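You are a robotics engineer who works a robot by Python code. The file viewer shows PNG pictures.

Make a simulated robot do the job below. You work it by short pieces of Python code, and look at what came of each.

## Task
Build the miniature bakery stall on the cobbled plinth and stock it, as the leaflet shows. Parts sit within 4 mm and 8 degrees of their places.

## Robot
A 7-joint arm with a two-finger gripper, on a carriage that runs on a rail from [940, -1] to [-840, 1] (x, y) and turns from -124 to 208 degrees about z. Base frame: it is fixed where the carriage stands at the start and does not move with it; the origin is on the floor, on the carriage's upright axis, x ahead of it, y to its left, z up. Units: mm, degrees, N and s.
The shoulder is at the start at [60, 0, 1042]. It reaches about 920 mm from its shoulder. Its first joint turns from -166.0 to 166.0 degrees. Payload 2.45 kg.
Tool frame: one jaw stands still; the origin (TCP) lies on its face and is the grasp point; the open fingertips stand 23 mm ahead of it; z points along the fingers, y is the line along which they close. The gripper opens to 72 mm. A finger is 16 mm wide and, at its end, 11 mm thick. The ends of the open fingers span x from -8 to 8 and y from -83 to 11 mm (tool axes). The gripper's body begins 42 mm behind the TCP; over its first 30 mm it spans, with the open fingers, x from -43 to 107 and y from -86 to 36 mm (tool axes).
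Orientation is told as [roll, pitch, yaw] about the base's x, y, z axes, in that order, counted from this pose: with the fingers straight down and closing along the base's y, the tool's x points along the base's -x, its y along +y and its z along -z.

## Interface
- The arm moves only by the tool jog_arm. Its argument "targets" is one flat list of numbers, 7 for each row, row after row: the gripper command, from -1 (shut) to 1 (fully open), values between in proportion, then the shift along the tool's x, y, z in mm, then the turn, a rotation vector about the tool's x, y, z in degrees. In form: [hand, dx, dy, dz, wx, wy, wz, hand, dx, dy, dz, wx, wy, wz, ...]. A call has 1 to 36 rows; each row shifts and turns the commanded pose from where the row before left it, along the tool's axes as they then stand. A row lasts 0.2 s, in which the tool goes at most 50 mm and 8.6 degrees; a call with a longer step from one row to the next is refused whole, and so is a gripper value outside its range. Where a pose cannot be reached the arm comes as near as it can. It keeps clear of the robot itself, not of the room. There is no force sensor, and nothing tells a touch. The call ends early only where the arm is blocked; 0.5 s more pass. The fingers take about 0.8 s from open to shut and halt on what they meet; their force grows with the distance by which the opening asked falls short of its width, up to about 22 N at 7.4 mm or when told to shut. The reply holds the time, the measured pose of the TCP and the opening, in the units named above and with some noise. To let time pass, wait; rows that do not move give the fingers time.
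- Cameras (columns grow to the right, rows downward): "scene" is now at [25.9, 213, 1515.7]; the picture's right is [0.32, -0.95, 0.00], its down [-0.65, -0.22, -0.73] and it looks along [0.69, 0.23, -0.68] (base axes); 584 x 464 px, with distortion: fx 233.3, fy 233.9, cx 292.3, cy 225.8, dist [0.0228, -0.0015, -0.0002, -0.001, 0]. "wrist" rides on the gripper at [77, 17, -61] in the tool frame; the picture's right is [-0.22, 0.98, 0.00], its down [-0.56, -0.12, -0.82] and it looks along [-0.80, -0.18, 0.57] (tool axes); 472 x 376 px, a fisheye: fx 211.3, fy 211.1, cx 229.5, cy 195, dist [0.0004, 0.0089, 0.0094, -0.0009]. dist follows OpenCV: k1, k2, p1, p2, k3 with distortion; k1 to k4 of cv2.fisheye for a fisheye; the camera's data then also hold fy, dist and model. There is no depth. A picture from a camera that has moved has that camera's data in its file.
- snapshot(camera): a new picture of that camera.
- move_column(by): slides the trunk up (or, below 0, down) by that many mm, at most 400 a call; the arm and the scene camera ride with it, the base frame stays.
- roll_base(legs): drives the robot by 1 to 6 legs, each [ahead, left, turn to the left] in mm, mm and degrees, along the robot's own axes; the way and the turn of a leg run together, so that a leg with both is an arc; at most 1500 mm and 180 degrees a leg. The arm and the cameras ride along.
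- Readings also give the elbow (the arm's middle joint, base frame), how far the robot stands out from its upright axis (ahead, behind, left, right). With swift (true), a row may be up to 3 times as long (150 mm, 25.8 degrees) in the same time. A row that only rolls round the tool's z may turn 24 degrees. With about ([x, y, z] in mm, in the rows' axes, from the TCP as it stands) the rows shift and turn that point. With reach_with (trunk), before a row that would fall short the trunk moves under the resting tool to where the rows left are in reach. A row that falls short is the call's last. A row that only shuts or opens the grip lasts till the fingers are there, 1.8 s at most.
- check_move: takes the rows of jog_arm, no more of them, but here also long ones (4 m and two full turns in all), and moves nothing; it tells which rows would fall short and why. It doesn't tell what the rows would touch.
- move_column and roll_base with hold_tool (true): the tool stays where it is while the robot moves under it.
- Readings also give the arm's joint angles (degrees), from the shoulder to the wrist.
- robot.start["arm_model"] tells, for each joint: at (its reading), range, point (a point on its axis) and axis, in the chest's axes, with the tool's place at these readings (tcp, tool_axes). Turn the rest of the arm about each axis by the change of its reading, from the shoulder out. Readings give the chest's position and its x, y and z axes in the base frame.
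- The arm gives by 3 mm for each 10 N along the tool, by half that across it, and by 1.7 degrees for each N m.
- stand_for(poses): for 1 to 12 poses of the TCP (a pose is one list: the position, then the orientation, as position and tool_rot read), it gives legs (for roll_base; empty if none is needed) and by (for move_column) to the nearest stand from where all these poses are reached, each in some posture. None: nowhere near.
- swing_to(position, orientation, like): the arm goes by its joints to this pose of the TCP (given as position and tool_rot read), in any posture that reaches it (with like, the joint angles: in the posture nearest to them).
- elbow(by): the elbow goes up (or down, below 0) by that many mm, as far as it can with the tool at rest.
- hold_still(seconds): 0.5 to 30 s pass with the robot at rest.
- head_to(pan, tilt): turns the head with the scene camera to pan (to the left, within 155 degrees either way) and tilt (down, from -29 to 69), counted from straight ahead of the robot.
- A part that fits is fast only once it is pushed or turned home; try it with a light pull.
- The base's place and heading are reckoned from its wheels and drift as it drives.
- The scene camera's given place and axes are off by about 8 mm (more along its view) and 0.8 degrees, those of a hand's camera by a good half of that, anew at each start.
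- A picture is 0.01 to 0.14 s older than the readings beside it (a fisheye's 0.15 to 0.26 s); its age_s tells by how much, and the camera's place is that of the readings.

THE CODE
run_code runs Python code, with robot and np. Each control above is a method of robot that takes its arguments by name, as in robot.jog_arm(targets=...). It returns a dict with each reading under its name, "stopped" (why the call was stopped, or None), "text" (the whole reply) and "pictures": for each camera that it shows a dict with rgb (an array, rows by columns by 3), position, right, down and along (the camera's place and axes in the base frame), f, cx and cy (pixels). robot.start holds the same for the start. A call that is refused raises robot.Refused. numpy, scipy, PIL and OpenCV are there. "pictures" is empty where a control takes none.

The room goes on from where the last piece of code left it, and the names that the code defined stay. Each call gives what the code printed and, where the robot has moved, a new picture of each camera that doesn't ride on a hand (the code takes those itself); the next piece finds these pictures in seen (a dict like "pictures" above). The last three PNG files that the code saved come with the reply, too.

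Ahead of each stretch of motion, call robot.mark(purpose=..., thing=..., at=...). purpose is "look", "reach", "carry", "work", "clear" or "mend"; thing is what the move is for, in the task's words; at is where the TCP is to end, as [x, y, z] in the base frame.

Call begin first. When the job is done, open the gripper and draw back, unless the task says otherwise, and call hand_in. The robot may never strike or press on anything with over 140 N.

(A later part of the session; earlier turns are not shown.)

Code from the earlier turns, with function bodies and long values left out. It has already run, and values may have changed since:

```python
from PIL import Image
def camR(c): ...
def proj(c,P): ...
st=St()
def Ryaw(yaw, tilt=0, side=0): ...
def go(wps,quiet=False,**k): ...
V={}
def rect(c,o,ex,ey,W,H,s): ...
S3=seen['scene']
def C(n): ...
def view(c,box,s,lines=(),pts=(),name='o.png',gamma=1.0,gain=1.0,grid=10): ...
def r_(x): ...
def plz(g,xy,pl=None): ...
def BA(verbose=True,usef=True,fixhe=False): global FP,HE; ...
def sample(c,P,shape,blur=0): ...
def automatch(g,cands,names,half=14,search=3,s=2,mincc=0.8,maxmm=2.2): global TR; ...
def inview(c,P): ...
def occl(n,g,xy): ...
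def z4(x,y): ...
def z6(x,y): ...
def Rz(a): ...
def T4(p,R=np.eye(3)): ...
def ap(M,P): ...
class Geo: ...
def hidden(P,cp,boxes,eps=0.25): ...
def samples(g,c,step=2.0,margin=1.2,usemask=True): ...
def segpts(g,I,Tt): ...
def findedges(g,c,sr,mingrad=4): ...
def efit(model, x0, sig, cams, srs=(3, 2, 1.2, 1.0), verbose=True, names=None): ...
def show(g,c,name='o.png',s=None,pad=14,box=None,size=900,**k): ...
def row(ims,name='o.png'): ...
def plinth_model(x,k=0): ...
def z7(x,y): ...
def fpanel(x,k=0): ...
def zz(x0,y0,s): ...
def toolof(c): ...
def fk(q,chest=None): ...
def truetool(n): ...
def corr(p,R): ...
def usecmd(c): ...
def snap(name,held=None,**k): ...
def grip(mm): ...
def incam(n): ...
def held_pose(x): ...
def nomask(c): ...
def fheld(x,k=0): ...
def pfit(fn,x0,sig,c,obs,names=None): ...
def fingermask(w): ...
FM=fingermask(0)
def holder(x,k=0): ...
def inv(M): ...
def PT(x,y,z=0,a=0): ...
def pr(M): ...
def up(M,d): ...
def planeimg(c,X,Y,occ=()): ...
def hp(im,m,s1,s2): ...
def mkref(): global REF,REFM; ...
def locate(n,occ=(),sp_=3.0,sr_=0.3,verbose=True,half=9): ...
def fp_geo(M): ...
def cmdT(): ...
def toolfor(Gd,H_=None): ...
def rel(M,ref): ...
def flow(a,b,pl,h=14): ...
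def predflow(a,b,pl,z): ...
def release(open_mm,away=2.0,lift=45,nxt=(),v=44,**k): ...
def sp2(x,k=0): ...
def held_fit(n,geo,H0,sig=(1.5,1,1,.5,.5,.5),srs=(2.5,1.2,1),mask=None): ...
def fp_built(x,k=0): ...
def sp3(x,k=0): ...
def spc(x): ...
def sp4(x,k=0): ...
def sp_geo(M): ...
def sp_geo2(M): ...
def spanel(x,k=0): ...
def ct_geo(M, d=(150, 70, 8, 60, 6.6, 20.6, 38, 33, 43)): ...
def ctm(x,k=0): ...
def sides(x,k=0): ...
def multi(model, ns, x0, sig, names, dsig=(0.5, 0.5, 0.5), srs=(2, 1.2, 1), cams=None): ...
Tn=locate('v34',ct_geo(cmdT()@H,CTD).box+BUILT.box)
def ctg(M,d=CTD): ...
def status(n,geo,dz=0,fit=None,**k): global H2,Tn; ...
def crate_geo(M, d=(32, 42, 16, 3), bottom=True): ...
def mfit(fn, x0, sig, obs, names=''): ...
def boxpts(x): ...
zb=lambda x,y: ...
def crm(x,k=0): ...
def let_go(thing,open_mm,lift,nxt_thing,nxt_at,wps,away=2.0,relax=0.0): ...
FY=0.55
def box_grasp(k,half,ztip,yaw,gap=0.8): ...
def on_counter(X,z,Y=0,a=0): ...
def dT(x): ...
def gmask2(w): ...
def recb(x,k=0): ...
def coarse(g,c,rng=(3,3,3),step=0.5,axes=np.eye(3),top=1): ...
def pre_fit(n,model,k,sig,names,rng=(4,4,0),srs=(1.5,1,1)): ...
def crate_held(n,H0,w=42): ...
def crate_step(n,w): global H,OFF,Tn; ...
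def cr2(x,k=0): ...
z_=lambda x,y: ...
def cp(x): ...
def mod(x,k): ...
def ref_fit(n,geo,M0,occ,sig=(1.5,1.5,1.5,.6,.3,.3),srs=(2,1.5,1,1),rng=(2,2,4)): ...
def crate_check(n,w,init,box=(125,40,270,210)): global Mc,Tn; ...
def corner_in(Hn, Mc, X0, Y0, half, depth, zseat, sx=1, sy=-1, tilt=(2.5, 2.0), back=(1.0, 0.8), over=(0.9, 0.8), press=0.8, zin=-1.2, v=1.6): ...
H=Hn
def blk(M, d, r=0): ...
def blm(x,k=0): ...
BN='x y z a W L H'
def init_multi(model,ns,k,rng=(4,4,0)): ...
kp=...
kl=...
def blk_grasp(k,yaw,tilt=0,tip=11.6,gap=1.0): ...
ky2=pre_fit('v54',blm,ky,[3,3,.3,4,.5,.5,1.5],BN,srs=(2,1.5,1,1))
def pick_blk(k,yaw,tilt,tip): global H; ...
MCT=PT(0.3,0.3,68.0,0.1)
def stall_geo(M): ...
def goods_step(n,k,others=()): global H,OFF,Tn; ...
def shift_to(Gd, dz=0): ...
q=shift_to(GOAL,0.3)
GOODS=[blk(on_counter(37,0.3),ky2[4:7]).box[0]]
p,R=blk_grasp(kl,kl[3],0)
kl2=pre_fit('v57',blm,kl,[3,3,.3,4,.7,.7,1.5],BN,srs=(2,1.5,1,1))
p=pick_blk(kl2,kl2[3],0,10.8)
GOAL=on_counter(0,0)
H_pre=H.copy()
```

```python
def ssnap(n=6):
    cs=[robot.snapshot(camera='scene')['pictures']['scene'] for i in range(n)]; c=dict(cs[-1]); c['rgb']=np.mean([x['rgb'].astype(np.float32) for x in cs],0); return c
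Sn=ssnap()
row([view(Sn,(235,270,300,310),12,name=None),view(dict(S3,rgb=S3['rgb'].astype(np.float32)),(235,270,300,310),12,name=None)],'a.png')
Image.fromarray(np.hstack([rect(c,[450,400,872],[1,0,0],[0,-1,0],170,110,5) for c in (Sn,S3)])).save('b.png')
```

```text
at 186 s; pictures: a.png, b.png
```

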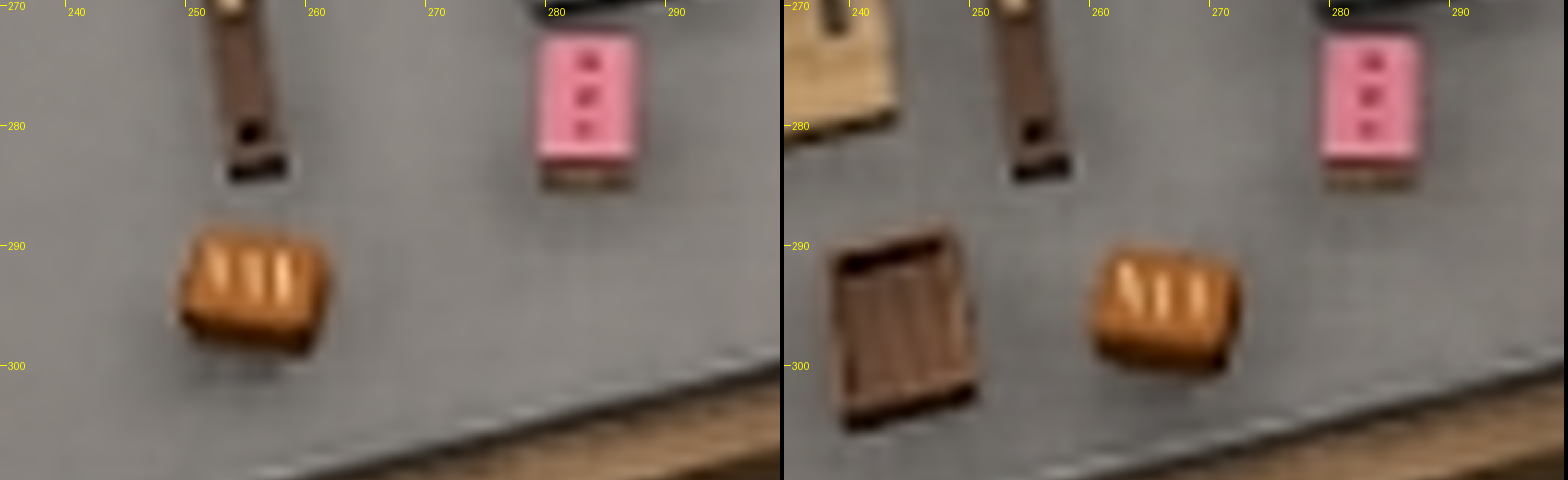

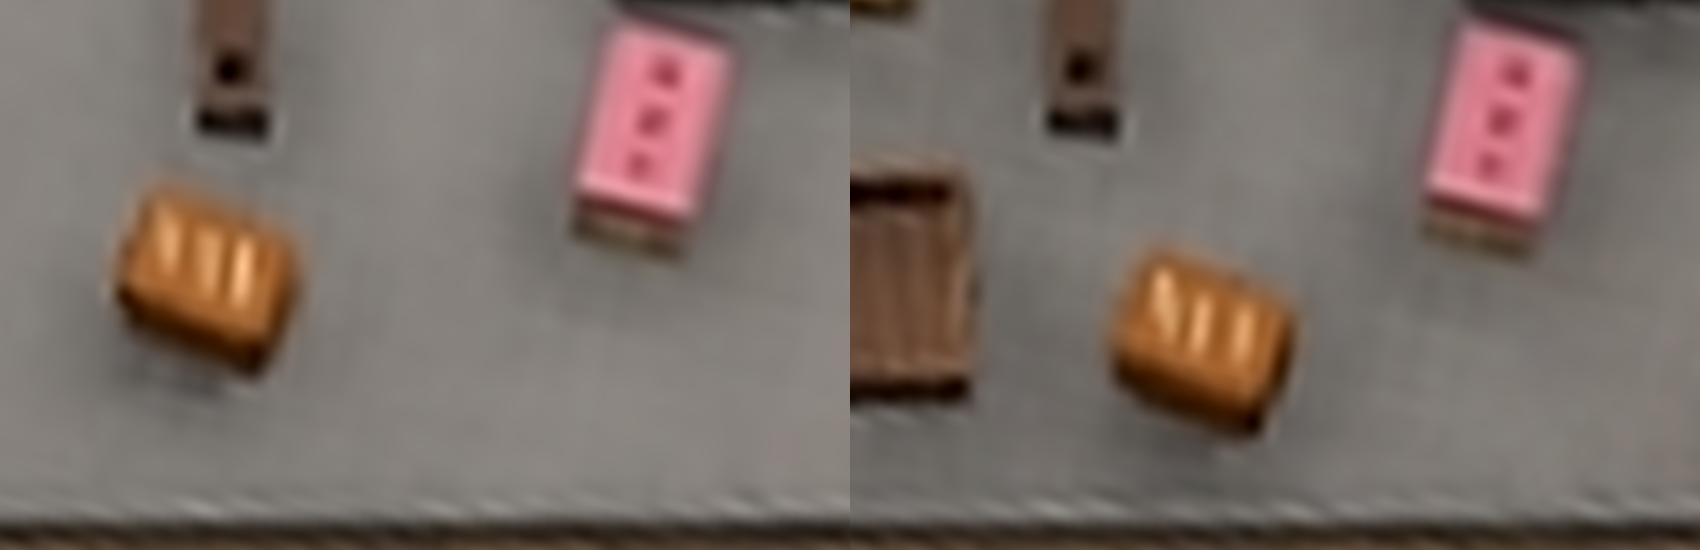

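```python
kl3=kl2.copy(); kl3[:2]=[497.4,336.3]
p,R=blk_grasp(kl3,kl3[3],0,gap=2.4)
robot.mark(purpose='mend',thing='loaf, missed at the first grasp',at=p.tolist())
go([(st.p+[-20,0,15],None,46),(p+[35,20,85],R),(p+[0,0,38]+R[:,1]*1.0,R)],sm=1.5)
snap('v59',save=False)
kl3=pre_fit('v59',blm,kl3,[3,3,.3,4,.7,.7,1.5],BN,srs=(2,1.5,1,1))
show(blm(kl3),C('v59'),size=700)
```

```text
t 189.6 at [479.5 343.8 927.2] [0.4, -0.3, 67.5] err [-0.38  0.27  1.51] [ 0.43  0.26 -0.08] w 45.6 q [-47.3  24.2 -15.2 135.9  11.2  24.4  34.5]
x=497.32(0.24) y=338.03(0.23) z=853.08(0.30) a=67.78(0.49) W=21.01(0.21) L=32.08(0.21) H=19.14(0.35)
  n,med px: [(97, 0.14)]
at 190 s; pictures: scene, o.png
```

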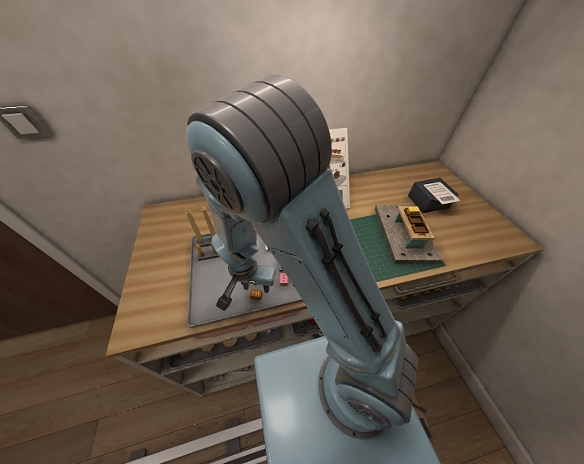

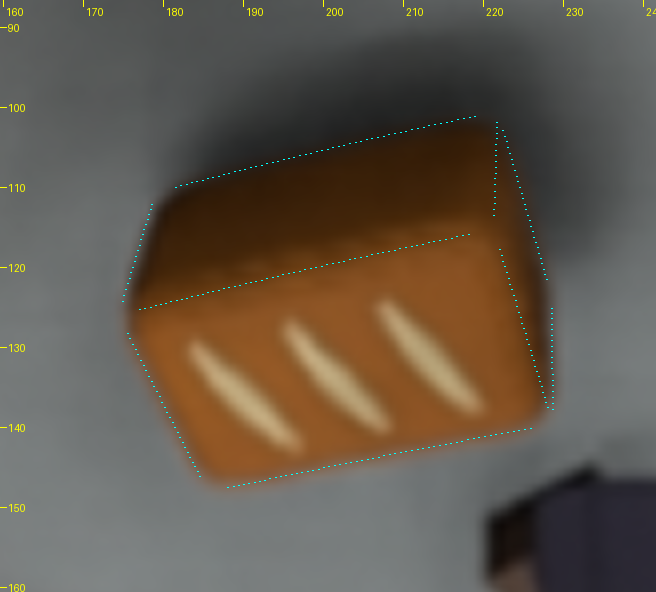

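```python
def descend_grasp(p,R,wexp,pre=14,v=10):
    go([(p+[0,0,pre]+R[:,1]*0.4,R),(p,R,None,v)],sm=1.5)
    if st.m['p'][2]-p[2]>4.6: raise RuntimeError('stopped high, not closing')
    grip(0)
    if abs(st.m['w']-wexp)>2.6: raise RuntimeError('odd width')
def pick_blk(k,yaw,tilt,tip,gap=2.6):
    global H
    p,R=blk_grasp(k,yaw,tilt,tip,gap); descend_grasp(p,R,k[5]-.5)
    H=inv(T4(p,R))@T4(k[:3],Rz(yaw)); H[1,3]=FY-k[5]/2; return p
kl3[:2]=[497.0,337.1]
p=pick_blk(kl3,kl3[3],0,10.8)
OFF=T4([0,0,0.0]); GOAL=on_counter(0,0)
robot.mark(purpose='carry',thing='loaf',at=toolfor(GOAL)[:3,3].tolist())
go([(p+[0,0,30],None,None,25),(p+[30,25,100],None),pr(toolfor(on_counter(0,50,55))),(*pr(toolfor(up(GOAL,30))),None,25),(*pr(toolfor(up(GOAL,15))),None,10)],sm=1.5)
snap('v60',save=False); H_pre=H.copy(); goods_step('v60',kl3,GOODS); print(H_pre[:3,3])
```

```text
t 191.1 at [479.9 342.9 887.5] [0.4, -0.3, 67.6] err [-0.35 -1.04  0.62] [ 0.43  0.26 -0.17] w 45.6 q [-42.6  30.1 -10.  136.7  17.   16.2  33. ]
t 191.9 at [480.  343.  887.5] [0.4, -0.3, 67.5] err [-0.25 -0.94  0.62] [ 0.43  0.26 -0.27] w 32.3 q [-42.6  30.1 -10.  136.7  17.   16.2  33. ]
t 196.4 at [1034.   434.   986.4] [0.4, -0.2, 76.2] err [-0.02 -1.52 -1.96] [ 0.29  0.34 -0.15] w 32.3 q [ 28.   34.6 -23.6 100.5   2.9  56.9 -60.2]
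dx=-0.58(0.37) dy=0.04(0.21) dz=0.50(0.27) rx=0.17(0.52) ry=0.32(1.42) rz=-0.07(0.50)
  n,med px: [(50, 0.09)]
ref [-0.87 -0.47  1.68  0.31 -0.07  0.2 ] score 396
H [ -1.08 -15.45  33.8 ] vs goal [ 1.97  0.57 13.32 -0.48  0.4  -0.13] tool-cmd [-0.46  1.12 -1.77]
[  0.   -15.49  33.8 ]
at 197 s; pictures: scene, o.png
```

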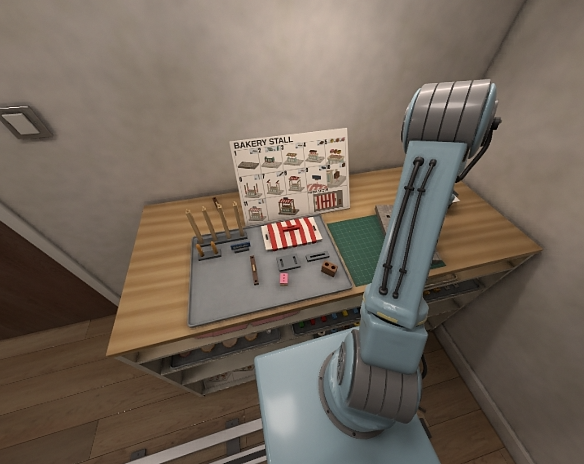

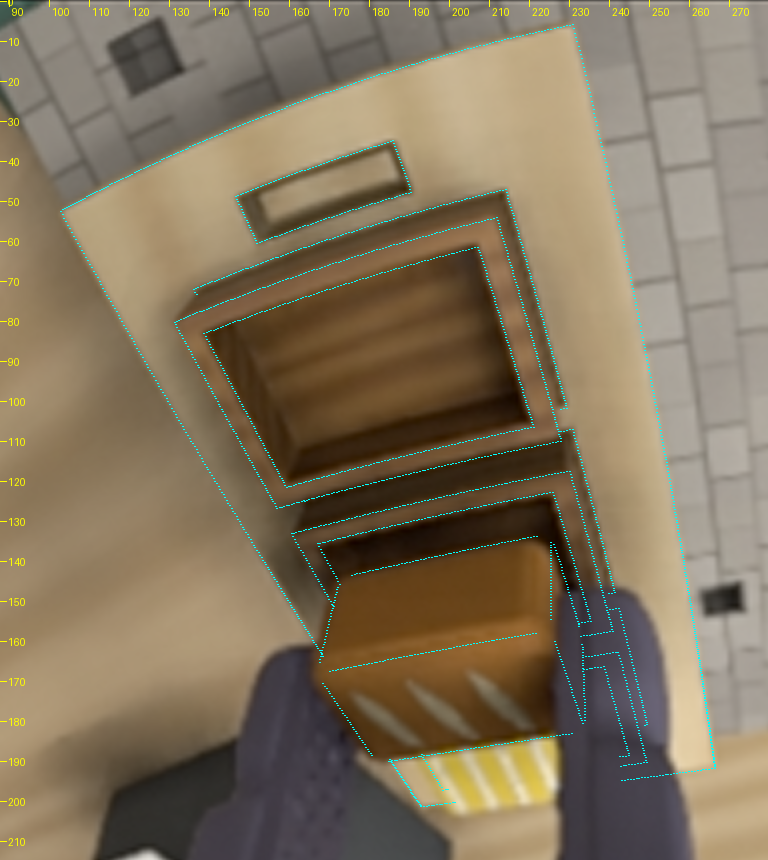

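```python
H=T4([0.45,0,0])@H
def goods_down(n,k):
    global Tn
    t0=Tn[:3,3]-st.p; q=shift_to(GOAL,0.3)
    go([(q+[0,0,11.5],None,None,3),(q,None,None,4)],sm=1)
    snap(n,save=False); Tn,g=ref_fit(n,stall_geo,MCT,blk(cmdT()@H,k[4:7]).box+GOODS,rng=(2,2,3))
    print('vs goal',rel(Tn@H,GOAL),'change of give',Tn[:3,3]-st.p-t0)
    h=blk(cmdT()@H,k[4:7],2); g.seg+=h.seg; show(g,C(n),box=(130,90,270,215),s=6,gamma=0.7)
goods_down('v61',kl3)
```

```text
t 198.0 at [1033.7  433.7  980.9] [-0.1, -0.1, 76.2] err [-0.52 -0.21  5.56] [ 0.07 -0.12 -0.15] w 32.3 q [ 27.8  35.1 -23.6 101.    3.3  55.3 -59.7]
ref [-1.07 -0.64 -6.03  0.81  0.06  0.25] score 389
vs goal [ 0.18  0.21  8.01 -0.98  0.26 -0.18] change of give [-0.47  0.23  7.57]
at 199 s; pictures: scene, o.png
```

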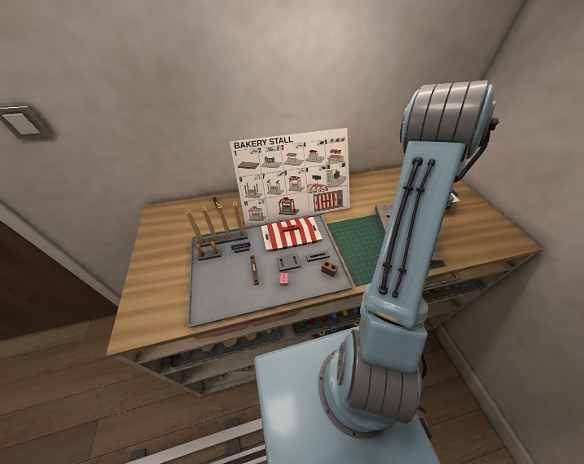

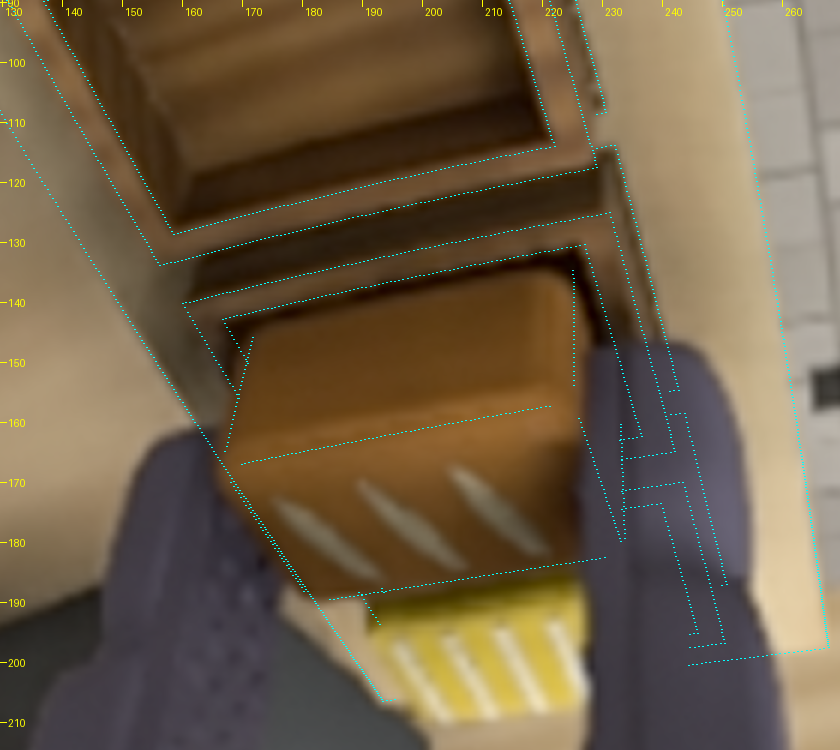

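```python
robot.mark(purpose='mend',thing='loaf, caught on the crate wall',at=(st.p+MCT[:3,:3]@[-1.3,-0.2,0]).tolist())
p=st.p.copy(); sh=MCT[:3,:3]@[-1.3,-0.2,0]; t0=np.array([-0.46,1.12,-1.77])
go([(p+[0,0,11],None,None,5),(p+sh+[0,0,11],None,None,2),(p+sh+[0,0,5.0],None,None,2)],sm=0.7)
snap('v62',save=False); Tn,g=ref_fit('v62',stall_geo,MCT,blk(cmdT()@H,kl3[4:7]).box+GOODS,rng=(2,2,3))
print('vs goal',rel(Tn@H,GOAL),'change of give',Tn[:3,3]-st.p-t0)
show(g,C('v62'),box=(130,90,270,215),s=6,gamma=0.7)
```

```text
t 200.2 at [1033.7  432.4  982.2] [0.0, -0.2, 76.3] err [-0.41 -0.2   1.86] [ 0.19 -0.05 -0.05] w 32.3 q [ 28.1  34.9 -23.4 101.2   3.3  55.4 -59.9]
ref [-1.07 -0.71 -1.64  0.72 -0.73  0.2 ] score 385
vs goal [-1.01  0.09  8.64 -0.89  1.05 -0.13] change of give [-0.36  0.79  3.23]
at 201 s; pictures: scene, o.png
```

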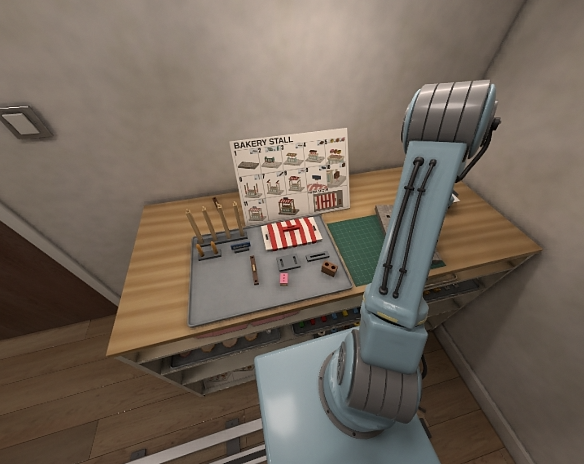

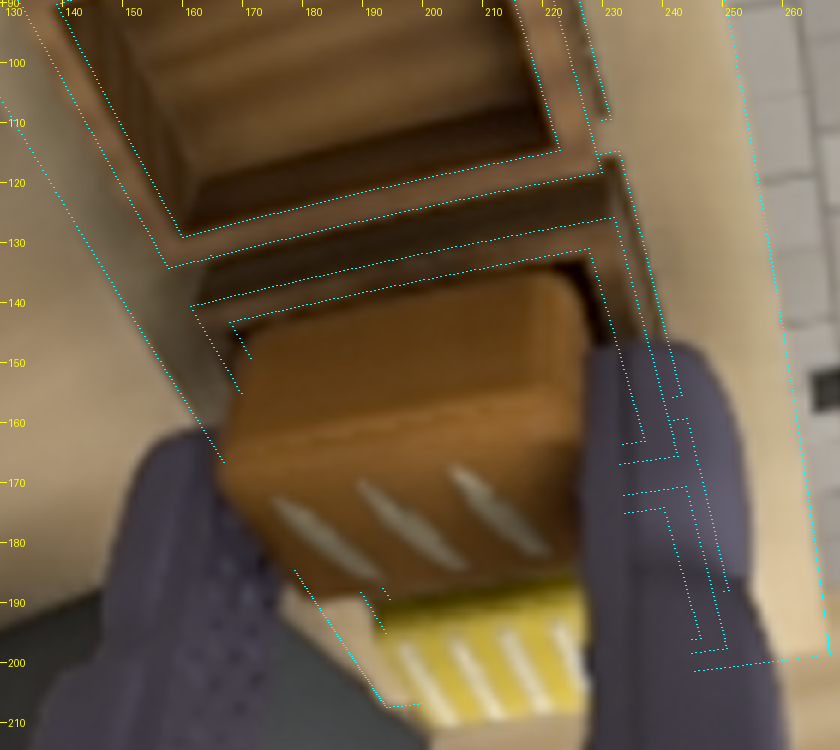

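```python
p=st.p.copy(); sh=MCT[:3,:3]@[2.7,0.2,0]
go([(p+[0,0,6],None,None,4),(p+sh+[0,0,6],None,None,2),(p+sh+[0,0,0.5],None,None,2)],sm=0.7)
snap('v63',save=False); Tn,g=ref_fit('v63',stall_geo,MCT,blk(cmdT()@H,kl3[4:7]).box+GOODS,rng=(2,2,3))
print('vs goal',rel(Tn@H,GOAL),'change of give',Tn[:3,3]-st.p-t0)
show(g,C('v63'),box=(130,90,270,215),s=6,gamma=0.7)
```

```text
t 202.3 at [1035.5  432.7  981.2] [0.1, -0.2, 76.3] err [ 0.95 -2.57  0.36] [ 0.22  0.05 -0.05] w 32.3 q [ 28.2  35.1 -23.2 100.8   3.3  55.6 -59.9]
ref [-0.92 -0.14  0.61  0.46 -0.16  0.2 ] score 406
vs goal [ 1.45 -0.35  6.88 -0.63  0.48 -0.13] change of give [0.27 0.04 1.04]
at 203 s; pictures: scene, o.png
```

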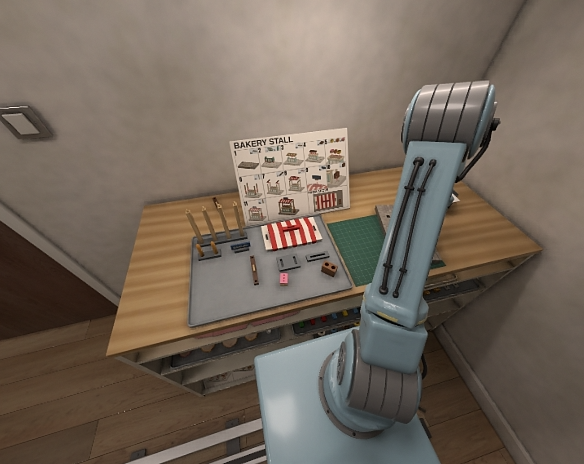

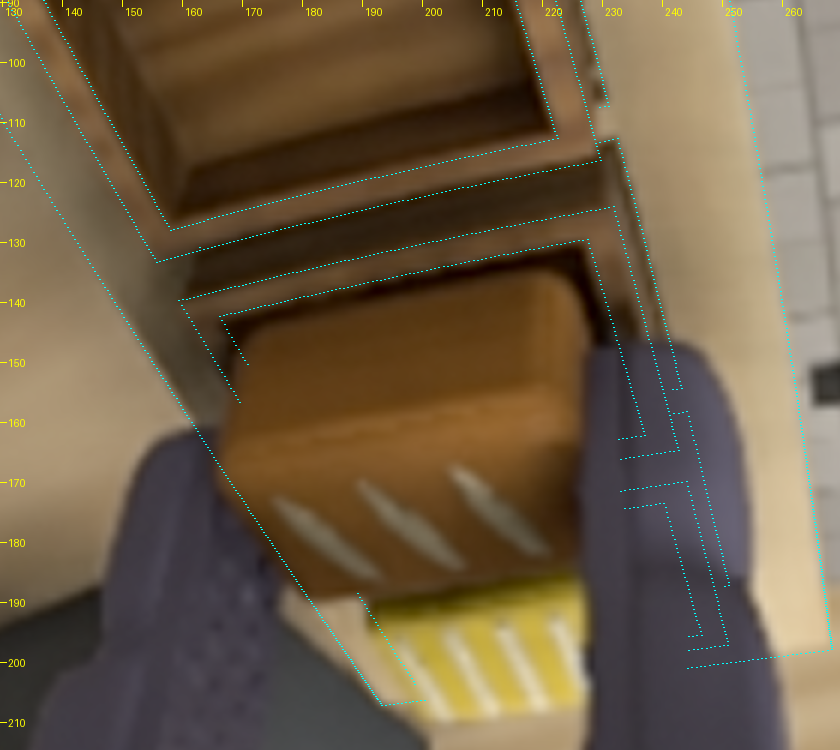

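```python
go([(st.p+[0,0,-2.5],None,None,2)],sm=0.7)
snap('v64',save=False); Tn,g=ref_fit('v64',stall_geo,MCT,blk(cmdT()@H,kl3[4:7]).box+GOODS,rng=(2,2,3))
print('vs goal',rel(Tn@H,GOAL),'change of give',Tn[:3,3]-st.p-t0)
show(g,C('v64'),box=(130,90,270,215),s=6,gamma=0.7)
```

```text
t 203.5 at [1034.4  433.6  977.8] [0.1, -0.1, 76.2] err [-0.15 -1.67 -0.54] [ 0.12  0.07 -0.15] w 32.3 q [ 28.3  35.4 -23.1 100.9   3.6  55.2 -59.9]
ref [-0.86 -0.18  0.07  0.46 -0.71  0.22] score 384
vs goal [ 1.43 -0.32  4.9  -0.63  1.03 -0.14] change of give [0.31 0.35 1.57]
at 204 s; pictures: scene, o.png
```

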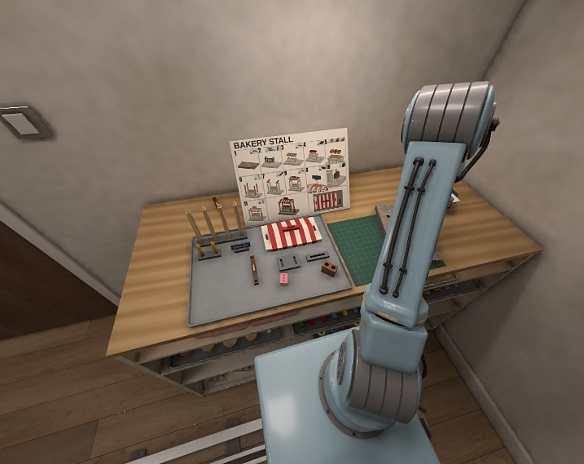

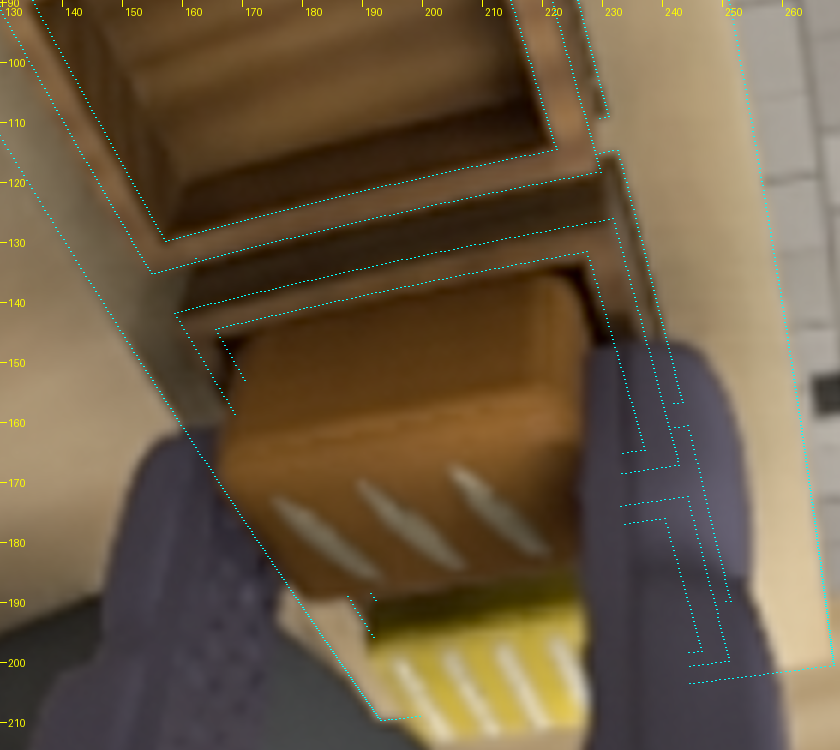

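```python
go([(st.p+[0,0,-4.8],None,None,3)],sm=0.7)
snap('v65',save=False); Tn,g=ref_fit('v65',stall_geo,MCT,blk(cmdT()@H,kl3[4:7]).box+GOODS,rng=(2,2,3))
d=rel(Tn@H,GOAL); print('vs goal',d,'change of give',Tn[:3,3]-st.p-t0)
show(g,C('v65'),box=(130,90,270,215),s=5,gamma=0.7,name='a.png')
assert d[2]<1.5
GOODS.append(blk(on_counter(0,0.3),(23,33,20)).box[0])
p,R=blk_grasp(kp,kp[3]+180,0,gap=2.6); print(p)
let_go('loaf',44,30,'pink cake',p,[([950,430,1000],Ryaw(90),46),(p+[35,20,85],R),(p+[0,0,38]+R[:,1]*1.0,R)],away=1.2)
snap('v66',save=False)
kp2=pre_fit('v66',blm,kp,[3,3,.3,4,.7,.7,1.5],BN,srs=(2,1.5,1,1))
show(blm(kp2),C('v66'),size=700)
```

```text
t 204.9 at [1034.7  434.3  973.6] [0.2, 0.0, 76.3] err [ 0.15 -0.97  0.06] [ 0.05  0.19 -0.05] w 32.3 q [ 28.4  35.8 -22.9 101.2   4.   54.5 -59.8]
ref [-0.98 -0.24  0.87  0.43 -0.24  0.21] score 414
vs goal [ 1.49 -0.31 -0.68 -0.6   0.56 -0.14] change of give [0.27 0.13 0.79]
[581.11 347.   887.6 ]
t 209.7 at [582.2 346.5 925.5] [-0.1, -0.1, 164.5] err [ 1.36  0.46 -0.1 ] [ 0.12  0.07 -0.07] w 46.0 q [-16.4  20.5   2.1 143.6  -7.3  18.3 -57.1]
x=583.01(0.26) y=363.75(0.21) z=853.03(0.30) a=-15.09(0.37) W=23.25(0.18) L=33.13(0.19) H=19.87(0.33)
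  n,med px: [(101, 0.12)]
at 210 s; pictures: scene, a.png, o.png
```

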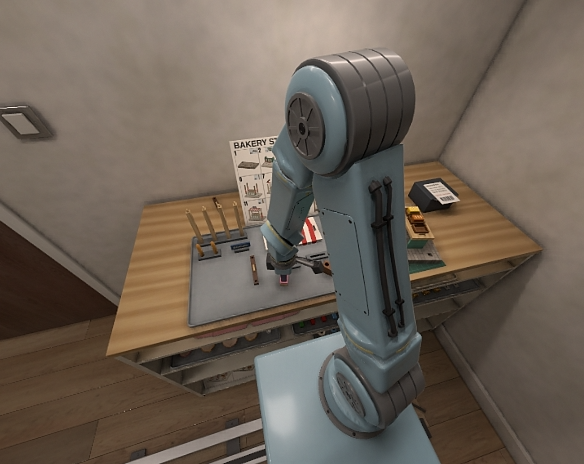

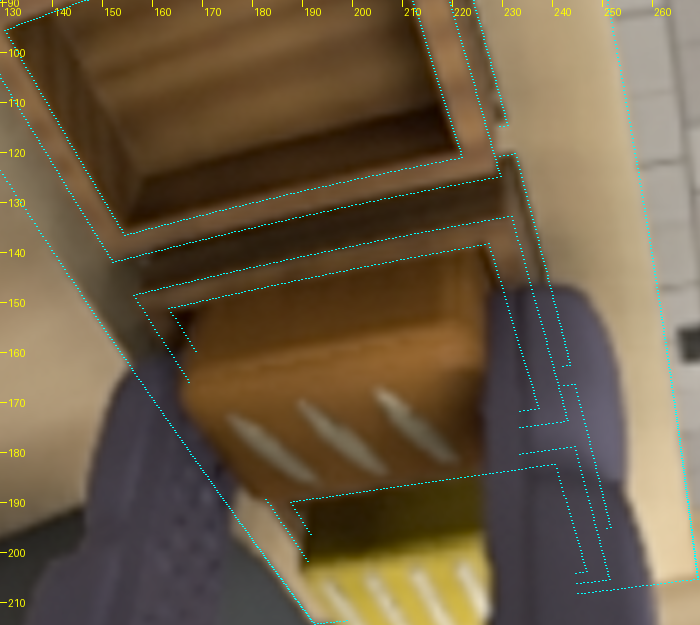

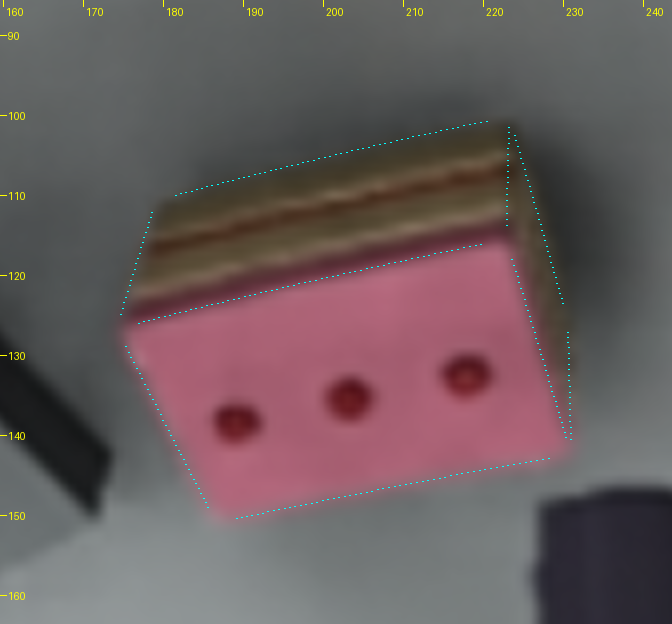

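```python
p=pick_blk(kp2,kp2[3]+180,0,11.3,gap=2.4)
OFF=T4([0,0,-0.8]); GOAL=on_counter(-37,0)
robot.mark(purpose='carry',thing='pink cake',at=toolfor(GOAL)[:3,3].tolist())
go([(p+[0,0,30],None,None,25),(p+[30,25,100],None),pr(toolfor(on_counter(-37,50,55))),(*pr(toolfor(up(GOAL,30))),None,25),(*pr(toolfor(up(GOAL,14))),None,10)],sm=1.5)
snap('v67',save=False); H_pre=H.copy(); goods_step('v67',kp2,GOODS); print(H_pre[:3,3])
c=dict(C('v67')); c['mask']=FM&gmask2(33); Mc=cmdT()@inv(Tn)@MCT
def cr4(x,k=0):
    g=cr2(x); g.box+=blk(cmdT()@H,kp2[4:7]).box; return g
xl=efit(cr4,[-37,0,9.8,0,0,0,0],[1,1,.2,.1,.1,1,.1],[c],srs=(1.5,1,1),names='X Y Z rx ry rz infl')
```

```text
t 211.4 at [577.9 345.4 889.8] [-0.4, 0.0, 164.5] err [-0.31 -0.57  2.47] [ 0.39 -0.11 -0.41] w 46.0 q [-18.3  27.1   0.9 144.5  -5.7   9.3 -53.4]
t 212.1 at [578.3 346.1 888.1] [-0.2, -0.1, 165.0] err [0.09 0.13 0.77] [0.22 0.04 0.09] w 31.9 q [-18.   27.2   1.1 144.5  -5.9   9.3 -53.7]
t 216.5 at [1025.1  398.7  989.8] [0.1, -0.3, 76.4] err [ 0.32 -0.99  1.14] [0.32 0.03 0.05] w 31.9 q [ 28.1  31.  -24.9 107.4   4.1  52.7 -61.8]
dx=-0.21(0.21) dy=-0.18(0.11) dz=-0.19(0.24) rx=0.07(0.48) ry=-0.23(0.23) rz=0.05(0.43)
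  n,med px: [(85, 0.12)]
ref [-1.27 -0.25 -0.03  0.4  -0.15  0.16] score 238
H [  0.79 -16.2   35.61] vs goal [ 0.52  0.26 13.62 -0.47 -0.07 -0.21] tool-cmd [-0.33  1.57  0.01]
[  0.   -16.02  34.3 ]
X=-37.30(0.13) Y=-0.10(0.09) Z=9.77(0.18) rx=-0.00(0.10) ry=-0.01(0.10) rz=0.40(0.26) infl=-0.01(0.09)
  n,med px: [(95, 0.15)]
at 217 s; pictures: scene, o.png
```

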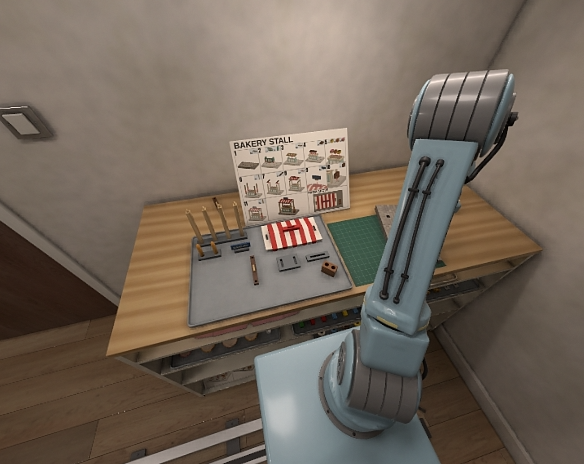

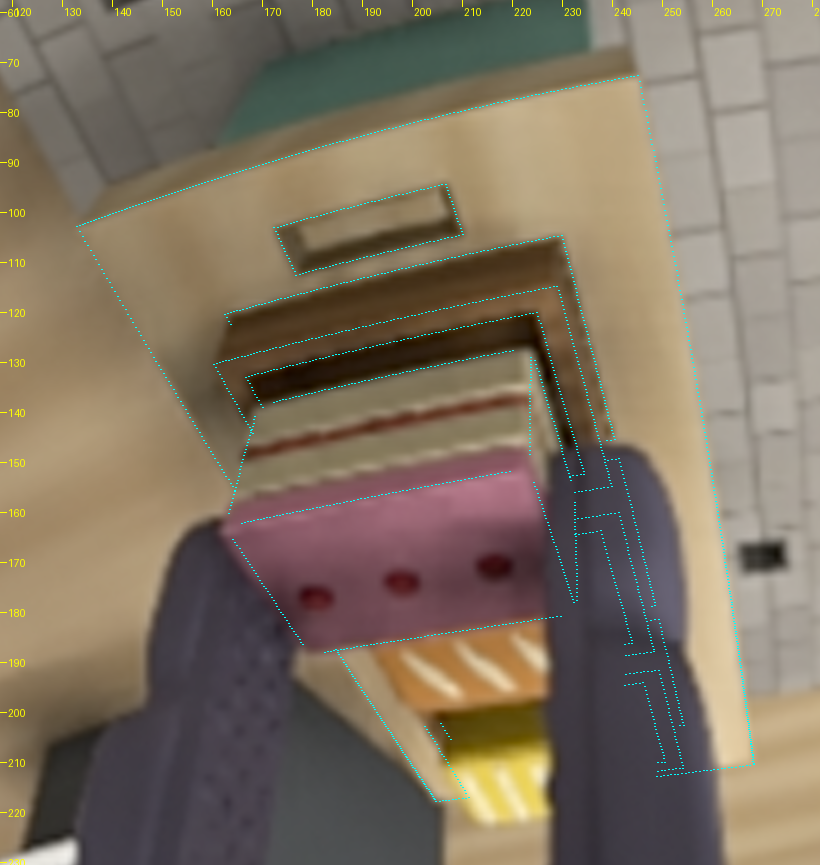

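```python
t0=Tn[:3,3]-st.p; q=shift_to(on_counter(-36.8,0,-0.1),0)
go([(q+[0,0,11.5],None,None,2),(q+[0,0,5.5],None,None,3)],sm=0.8)
snap('v68',save=False); Tn,g=ref_fit('v68',stall_geo,MCT,blk(cmdT()@H,kp2[4:7]).box+GOODS,rng=(2,2,3))
d=rel(Tn@H,GOAL); print('vs goal',d,'change of give',Tn[:3,3]-st.p-t0)
if d[2]<6.6:
    go([(q+[0,0,-0.3],None,None,3)],sm=0.8)
    snap('v69',save=False); Tn,g=ref_fit('v69',stall_geo,MCT,blk(cmdT()@H,kp2[4:7]).box+GOODS,rng=(2,2,3))
    d=rel(Tn@H,GOAL); print('vs goal',d,'change of give',Tn[:3,3]-st.p-t0)
    show(g,C('v69'),box=(130,90,270,225),s=5,gamma=0.7,name='a.png')
view(C('v32'),(330,10,472,350),4,name='b.png')
```

```text
t 218.0 at [1024.1  397.3  983.3] [0.0, -0.3, 76.4] err [-0.96 -1.99  2.76] [ 0.29 -0.07  0.05] w 31.9 q [ 28.4  31.5 -24.6 107.8   4.7  51.6 -61.8]
ref [-0.66 -0.29 -2.27  0.2  -0.19  0.09] score 228
vs goal [-0.43 -0.17  7.77 -0.27 -0.03 -0.14] change of give [ 0.04 -0.65  2.33]
at 219 s; pictures: scene, b.png
```

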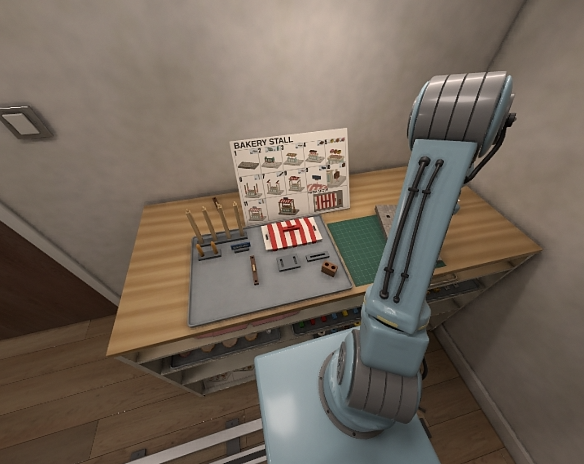

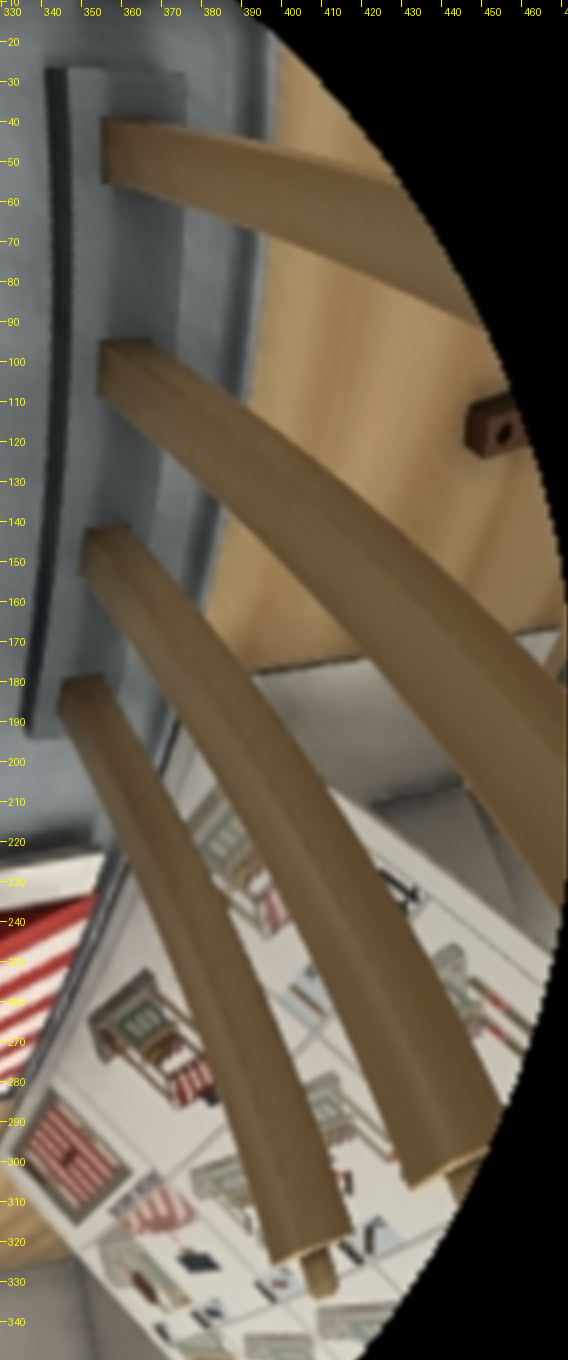

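```python
p=st.p.copy(); sh=MCT[:3,:3]@[1.6,0.1,0]
robot.mark(purpose='mend',thing='pink cake, caught on the crate wall',at=(p+sh+[0,0,-7]).tolist())
go([(p+[0,0,4.8],None,None,4),(p+sh+[0,0,4.8],None,None,2),(p+sh+[0,0,-1.0],None,None,2)],sm=0.7)
snap('v69',save=False); Tn,g=ref_fit('v69',stall_geo,MCT,blk(cmdT()@H,kp2[4:7]).box+GOODS,rng=(2,2,3))
d=rel(Tn@H,GOAL); print('vs goal',d,'change of give',Tn[:3,3]-st.p-t0)
if d[2]<6.0:
    go([(p+sh+[0,0,-6.8],None,None,3)],sm=0.8)
    snap('v70',save=False); Tn,g=ref_fit('v70',stall_geo,MCT,blk(cmdT()@H,kp2[4:7]).box+GOODS,rng=(2,2,3))
    d=rel(Tn@H,GOAL); print('vs goal',d,'change of give',Tn[:3,3]-st.p-t0)
    show(g,C('v70'),box=(130,90,270,225),s=5,gamma=0.7,name='a.png')
```

```text
t 219.9 at [1026.5  399.6  980.3] [0.1, -0.3, 76.4] err [ 1.16 -1.27  0.76] [0.32 0.03 0.05] w 31.9 q [ 28.5  31.8 -24.4 107.7   5.   51.3 -61.8]
ref [-0.7  -0.11 -0.03  0.11  0.09  0.05] score 219
vs goal [ 1.18 -0.29  4.35 -0.18 -0.31 -0.1 ] change of give [ 0.27 -0.89 -0.07]
t 221.3 at [1025.1  398.8  973.2] [0.1, -0.3, 76.4] err [-0.24 -2.07 -0.54] [0.32 0.03 0.05] w 31.9 q [ 28.8  32.5 -24.  108.1   5.7  50.2 -61.8]
ref [-0.93 -0.11  0.69 -0.24  0.21  0.02] score 227
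vs goal [ 1.42 -0.32 -2.24  0.17 -0.43 -0.07] change of give [ 0.54 -0.79 -0.76]
at 222 s; pictures: scene, a.png
```

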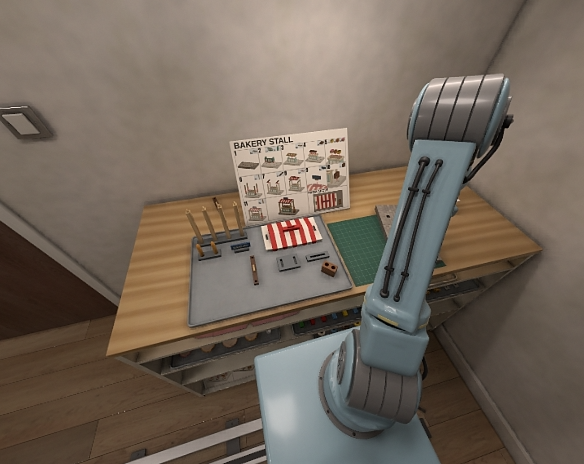

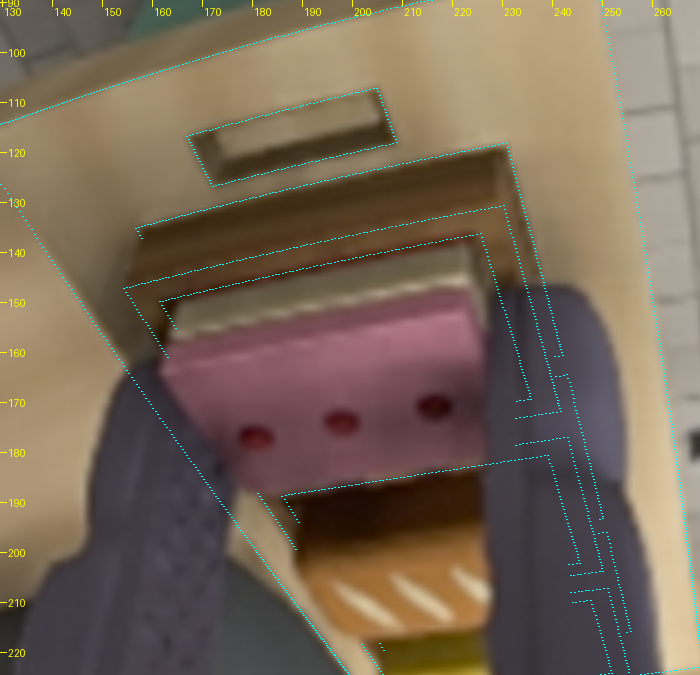

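```python
import inspect
S=ssnap(); Image.fromarray(np.clip(S['rgb'],0,255).astype(np.uint8)).resize((1168,928),Image.LANCZOS).save('s.png')
for n in V:
    c=C(n); uv=proj(c,[[410,571,1000]])[0]; 
    d=np.linalg.norm(np.array(c['position'])-[410,571,1000])
    v=(np.array([410,571,1000])-c['position'])@camR(c).T
    if 0<uv[0]<472 and 0<uv[1]<376 and v[2]>0 and d<450: print(n,uv,d,c['position'])
import os; print([f for f in os.listdir('.') if f.endswith('png')])
```

```text
v0 [304.03  85.41] 302.16787708106324 [ 486.99  435.66 1258.96]
v20 [435.11 262.26] 304.67756431640146 [ 610.2   342.63 1024.45]
v27 [408.46 270.9 ] 277.178399010863 [ 566.2   343.33 1024.45]
v32 [455.42 260.7 ] 127.31584636452088 [ 324.77  479.8  1025.07]
v41 [211.04 334.63] 343.0692133618192 [366.42 231.21 981.65]
v51 [ 96.1  321.79] 288.4527078329122 [222.94 351.98 984.45]
v57 [407.12 303.83] 314.3814671020474 [464.02 261.56 987.13]
v59 [385.37 312.32] 297.11993307770786 [432.4  275.1  985.14]
v66 [153.19 328.18] 359.9996621221559 [654.54 307.23 985.05]
['l1.png', 's3.png', 'v55.png', 's0.png', 'l2.png', 'v31.png', 'a.png', 'v34.png', 'v1.png', 'v32.png', 'c.png', 's.png', 'v51.png', 'v21.png', 'v20.png', 's2.png', 's1.png', 'l0.png', 'v5.png', 'v38.png', 'v7.png', 'v3.png', 'v11.png', 'v52.png', 'v37.png', 'w0.png', 'v4.png', 'o.png', 'w1.png', 'v6.png', 'b.png']
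at 222 s; pictures: s.png
```

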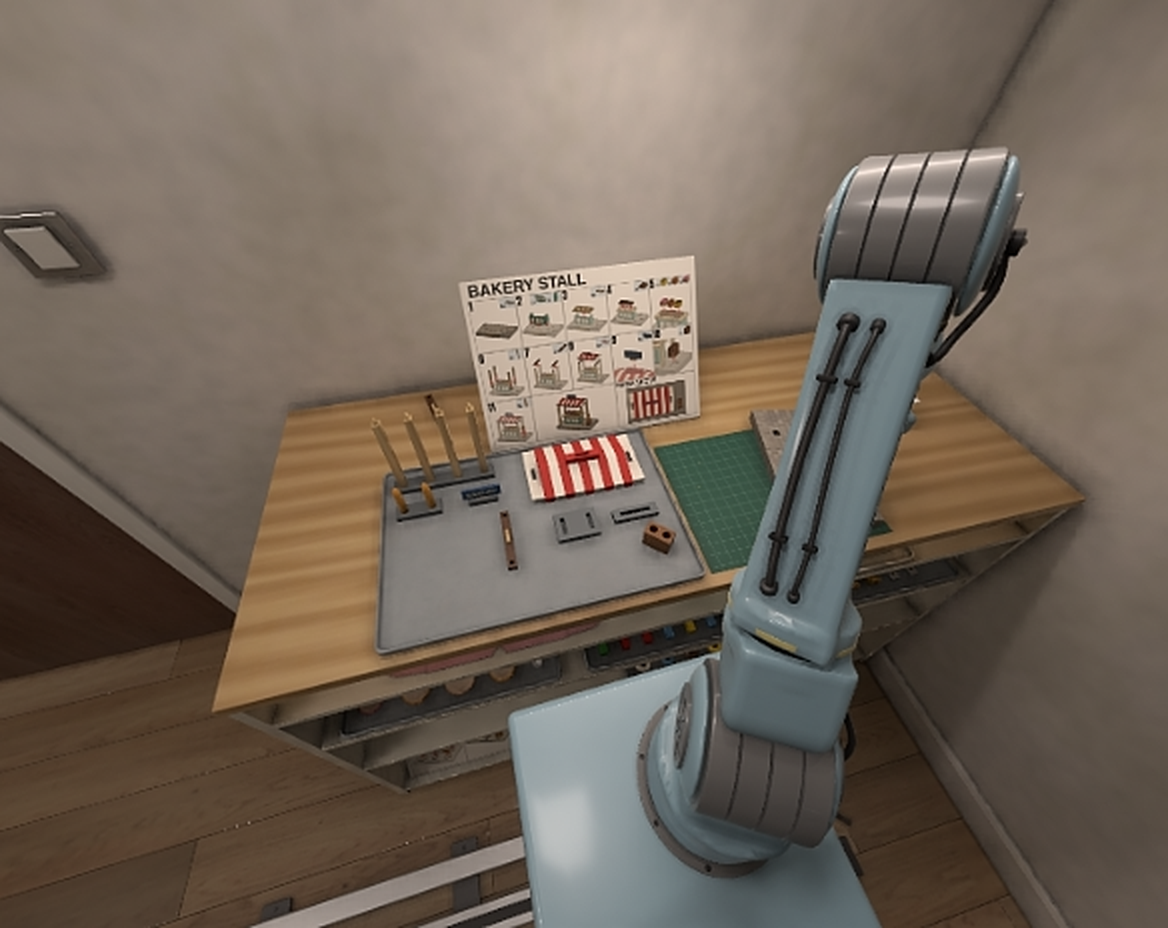

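```python
view(C('v0'),(0,0,472,376),3,name='a.png',grid=20)
view(C('v32'),(0,0,472,376),2,name='b.png',grid=20)
view(C('v0'),(220,60,360,210),7,name='c.png')
print(V['v0']['cmd'],V['v32']['cmd'])
```

```text
(array([ 503.25,  517.44, 1199.42]), array([[ 0.02, -1.  ,  0.  ],
       [-1.  , -0.02, -0.  ],
       [ 0.  , -0.  , -1.  ]])) (array([392., 462., 950.]), array([[-0.98,  0.  , -0.21],
       [ 0.  ,  1.  ,  0.  ],
       [ 0.21,  0.  , -0.98]]))
at 222 s; pictures: a.png, b.png, c.png
```

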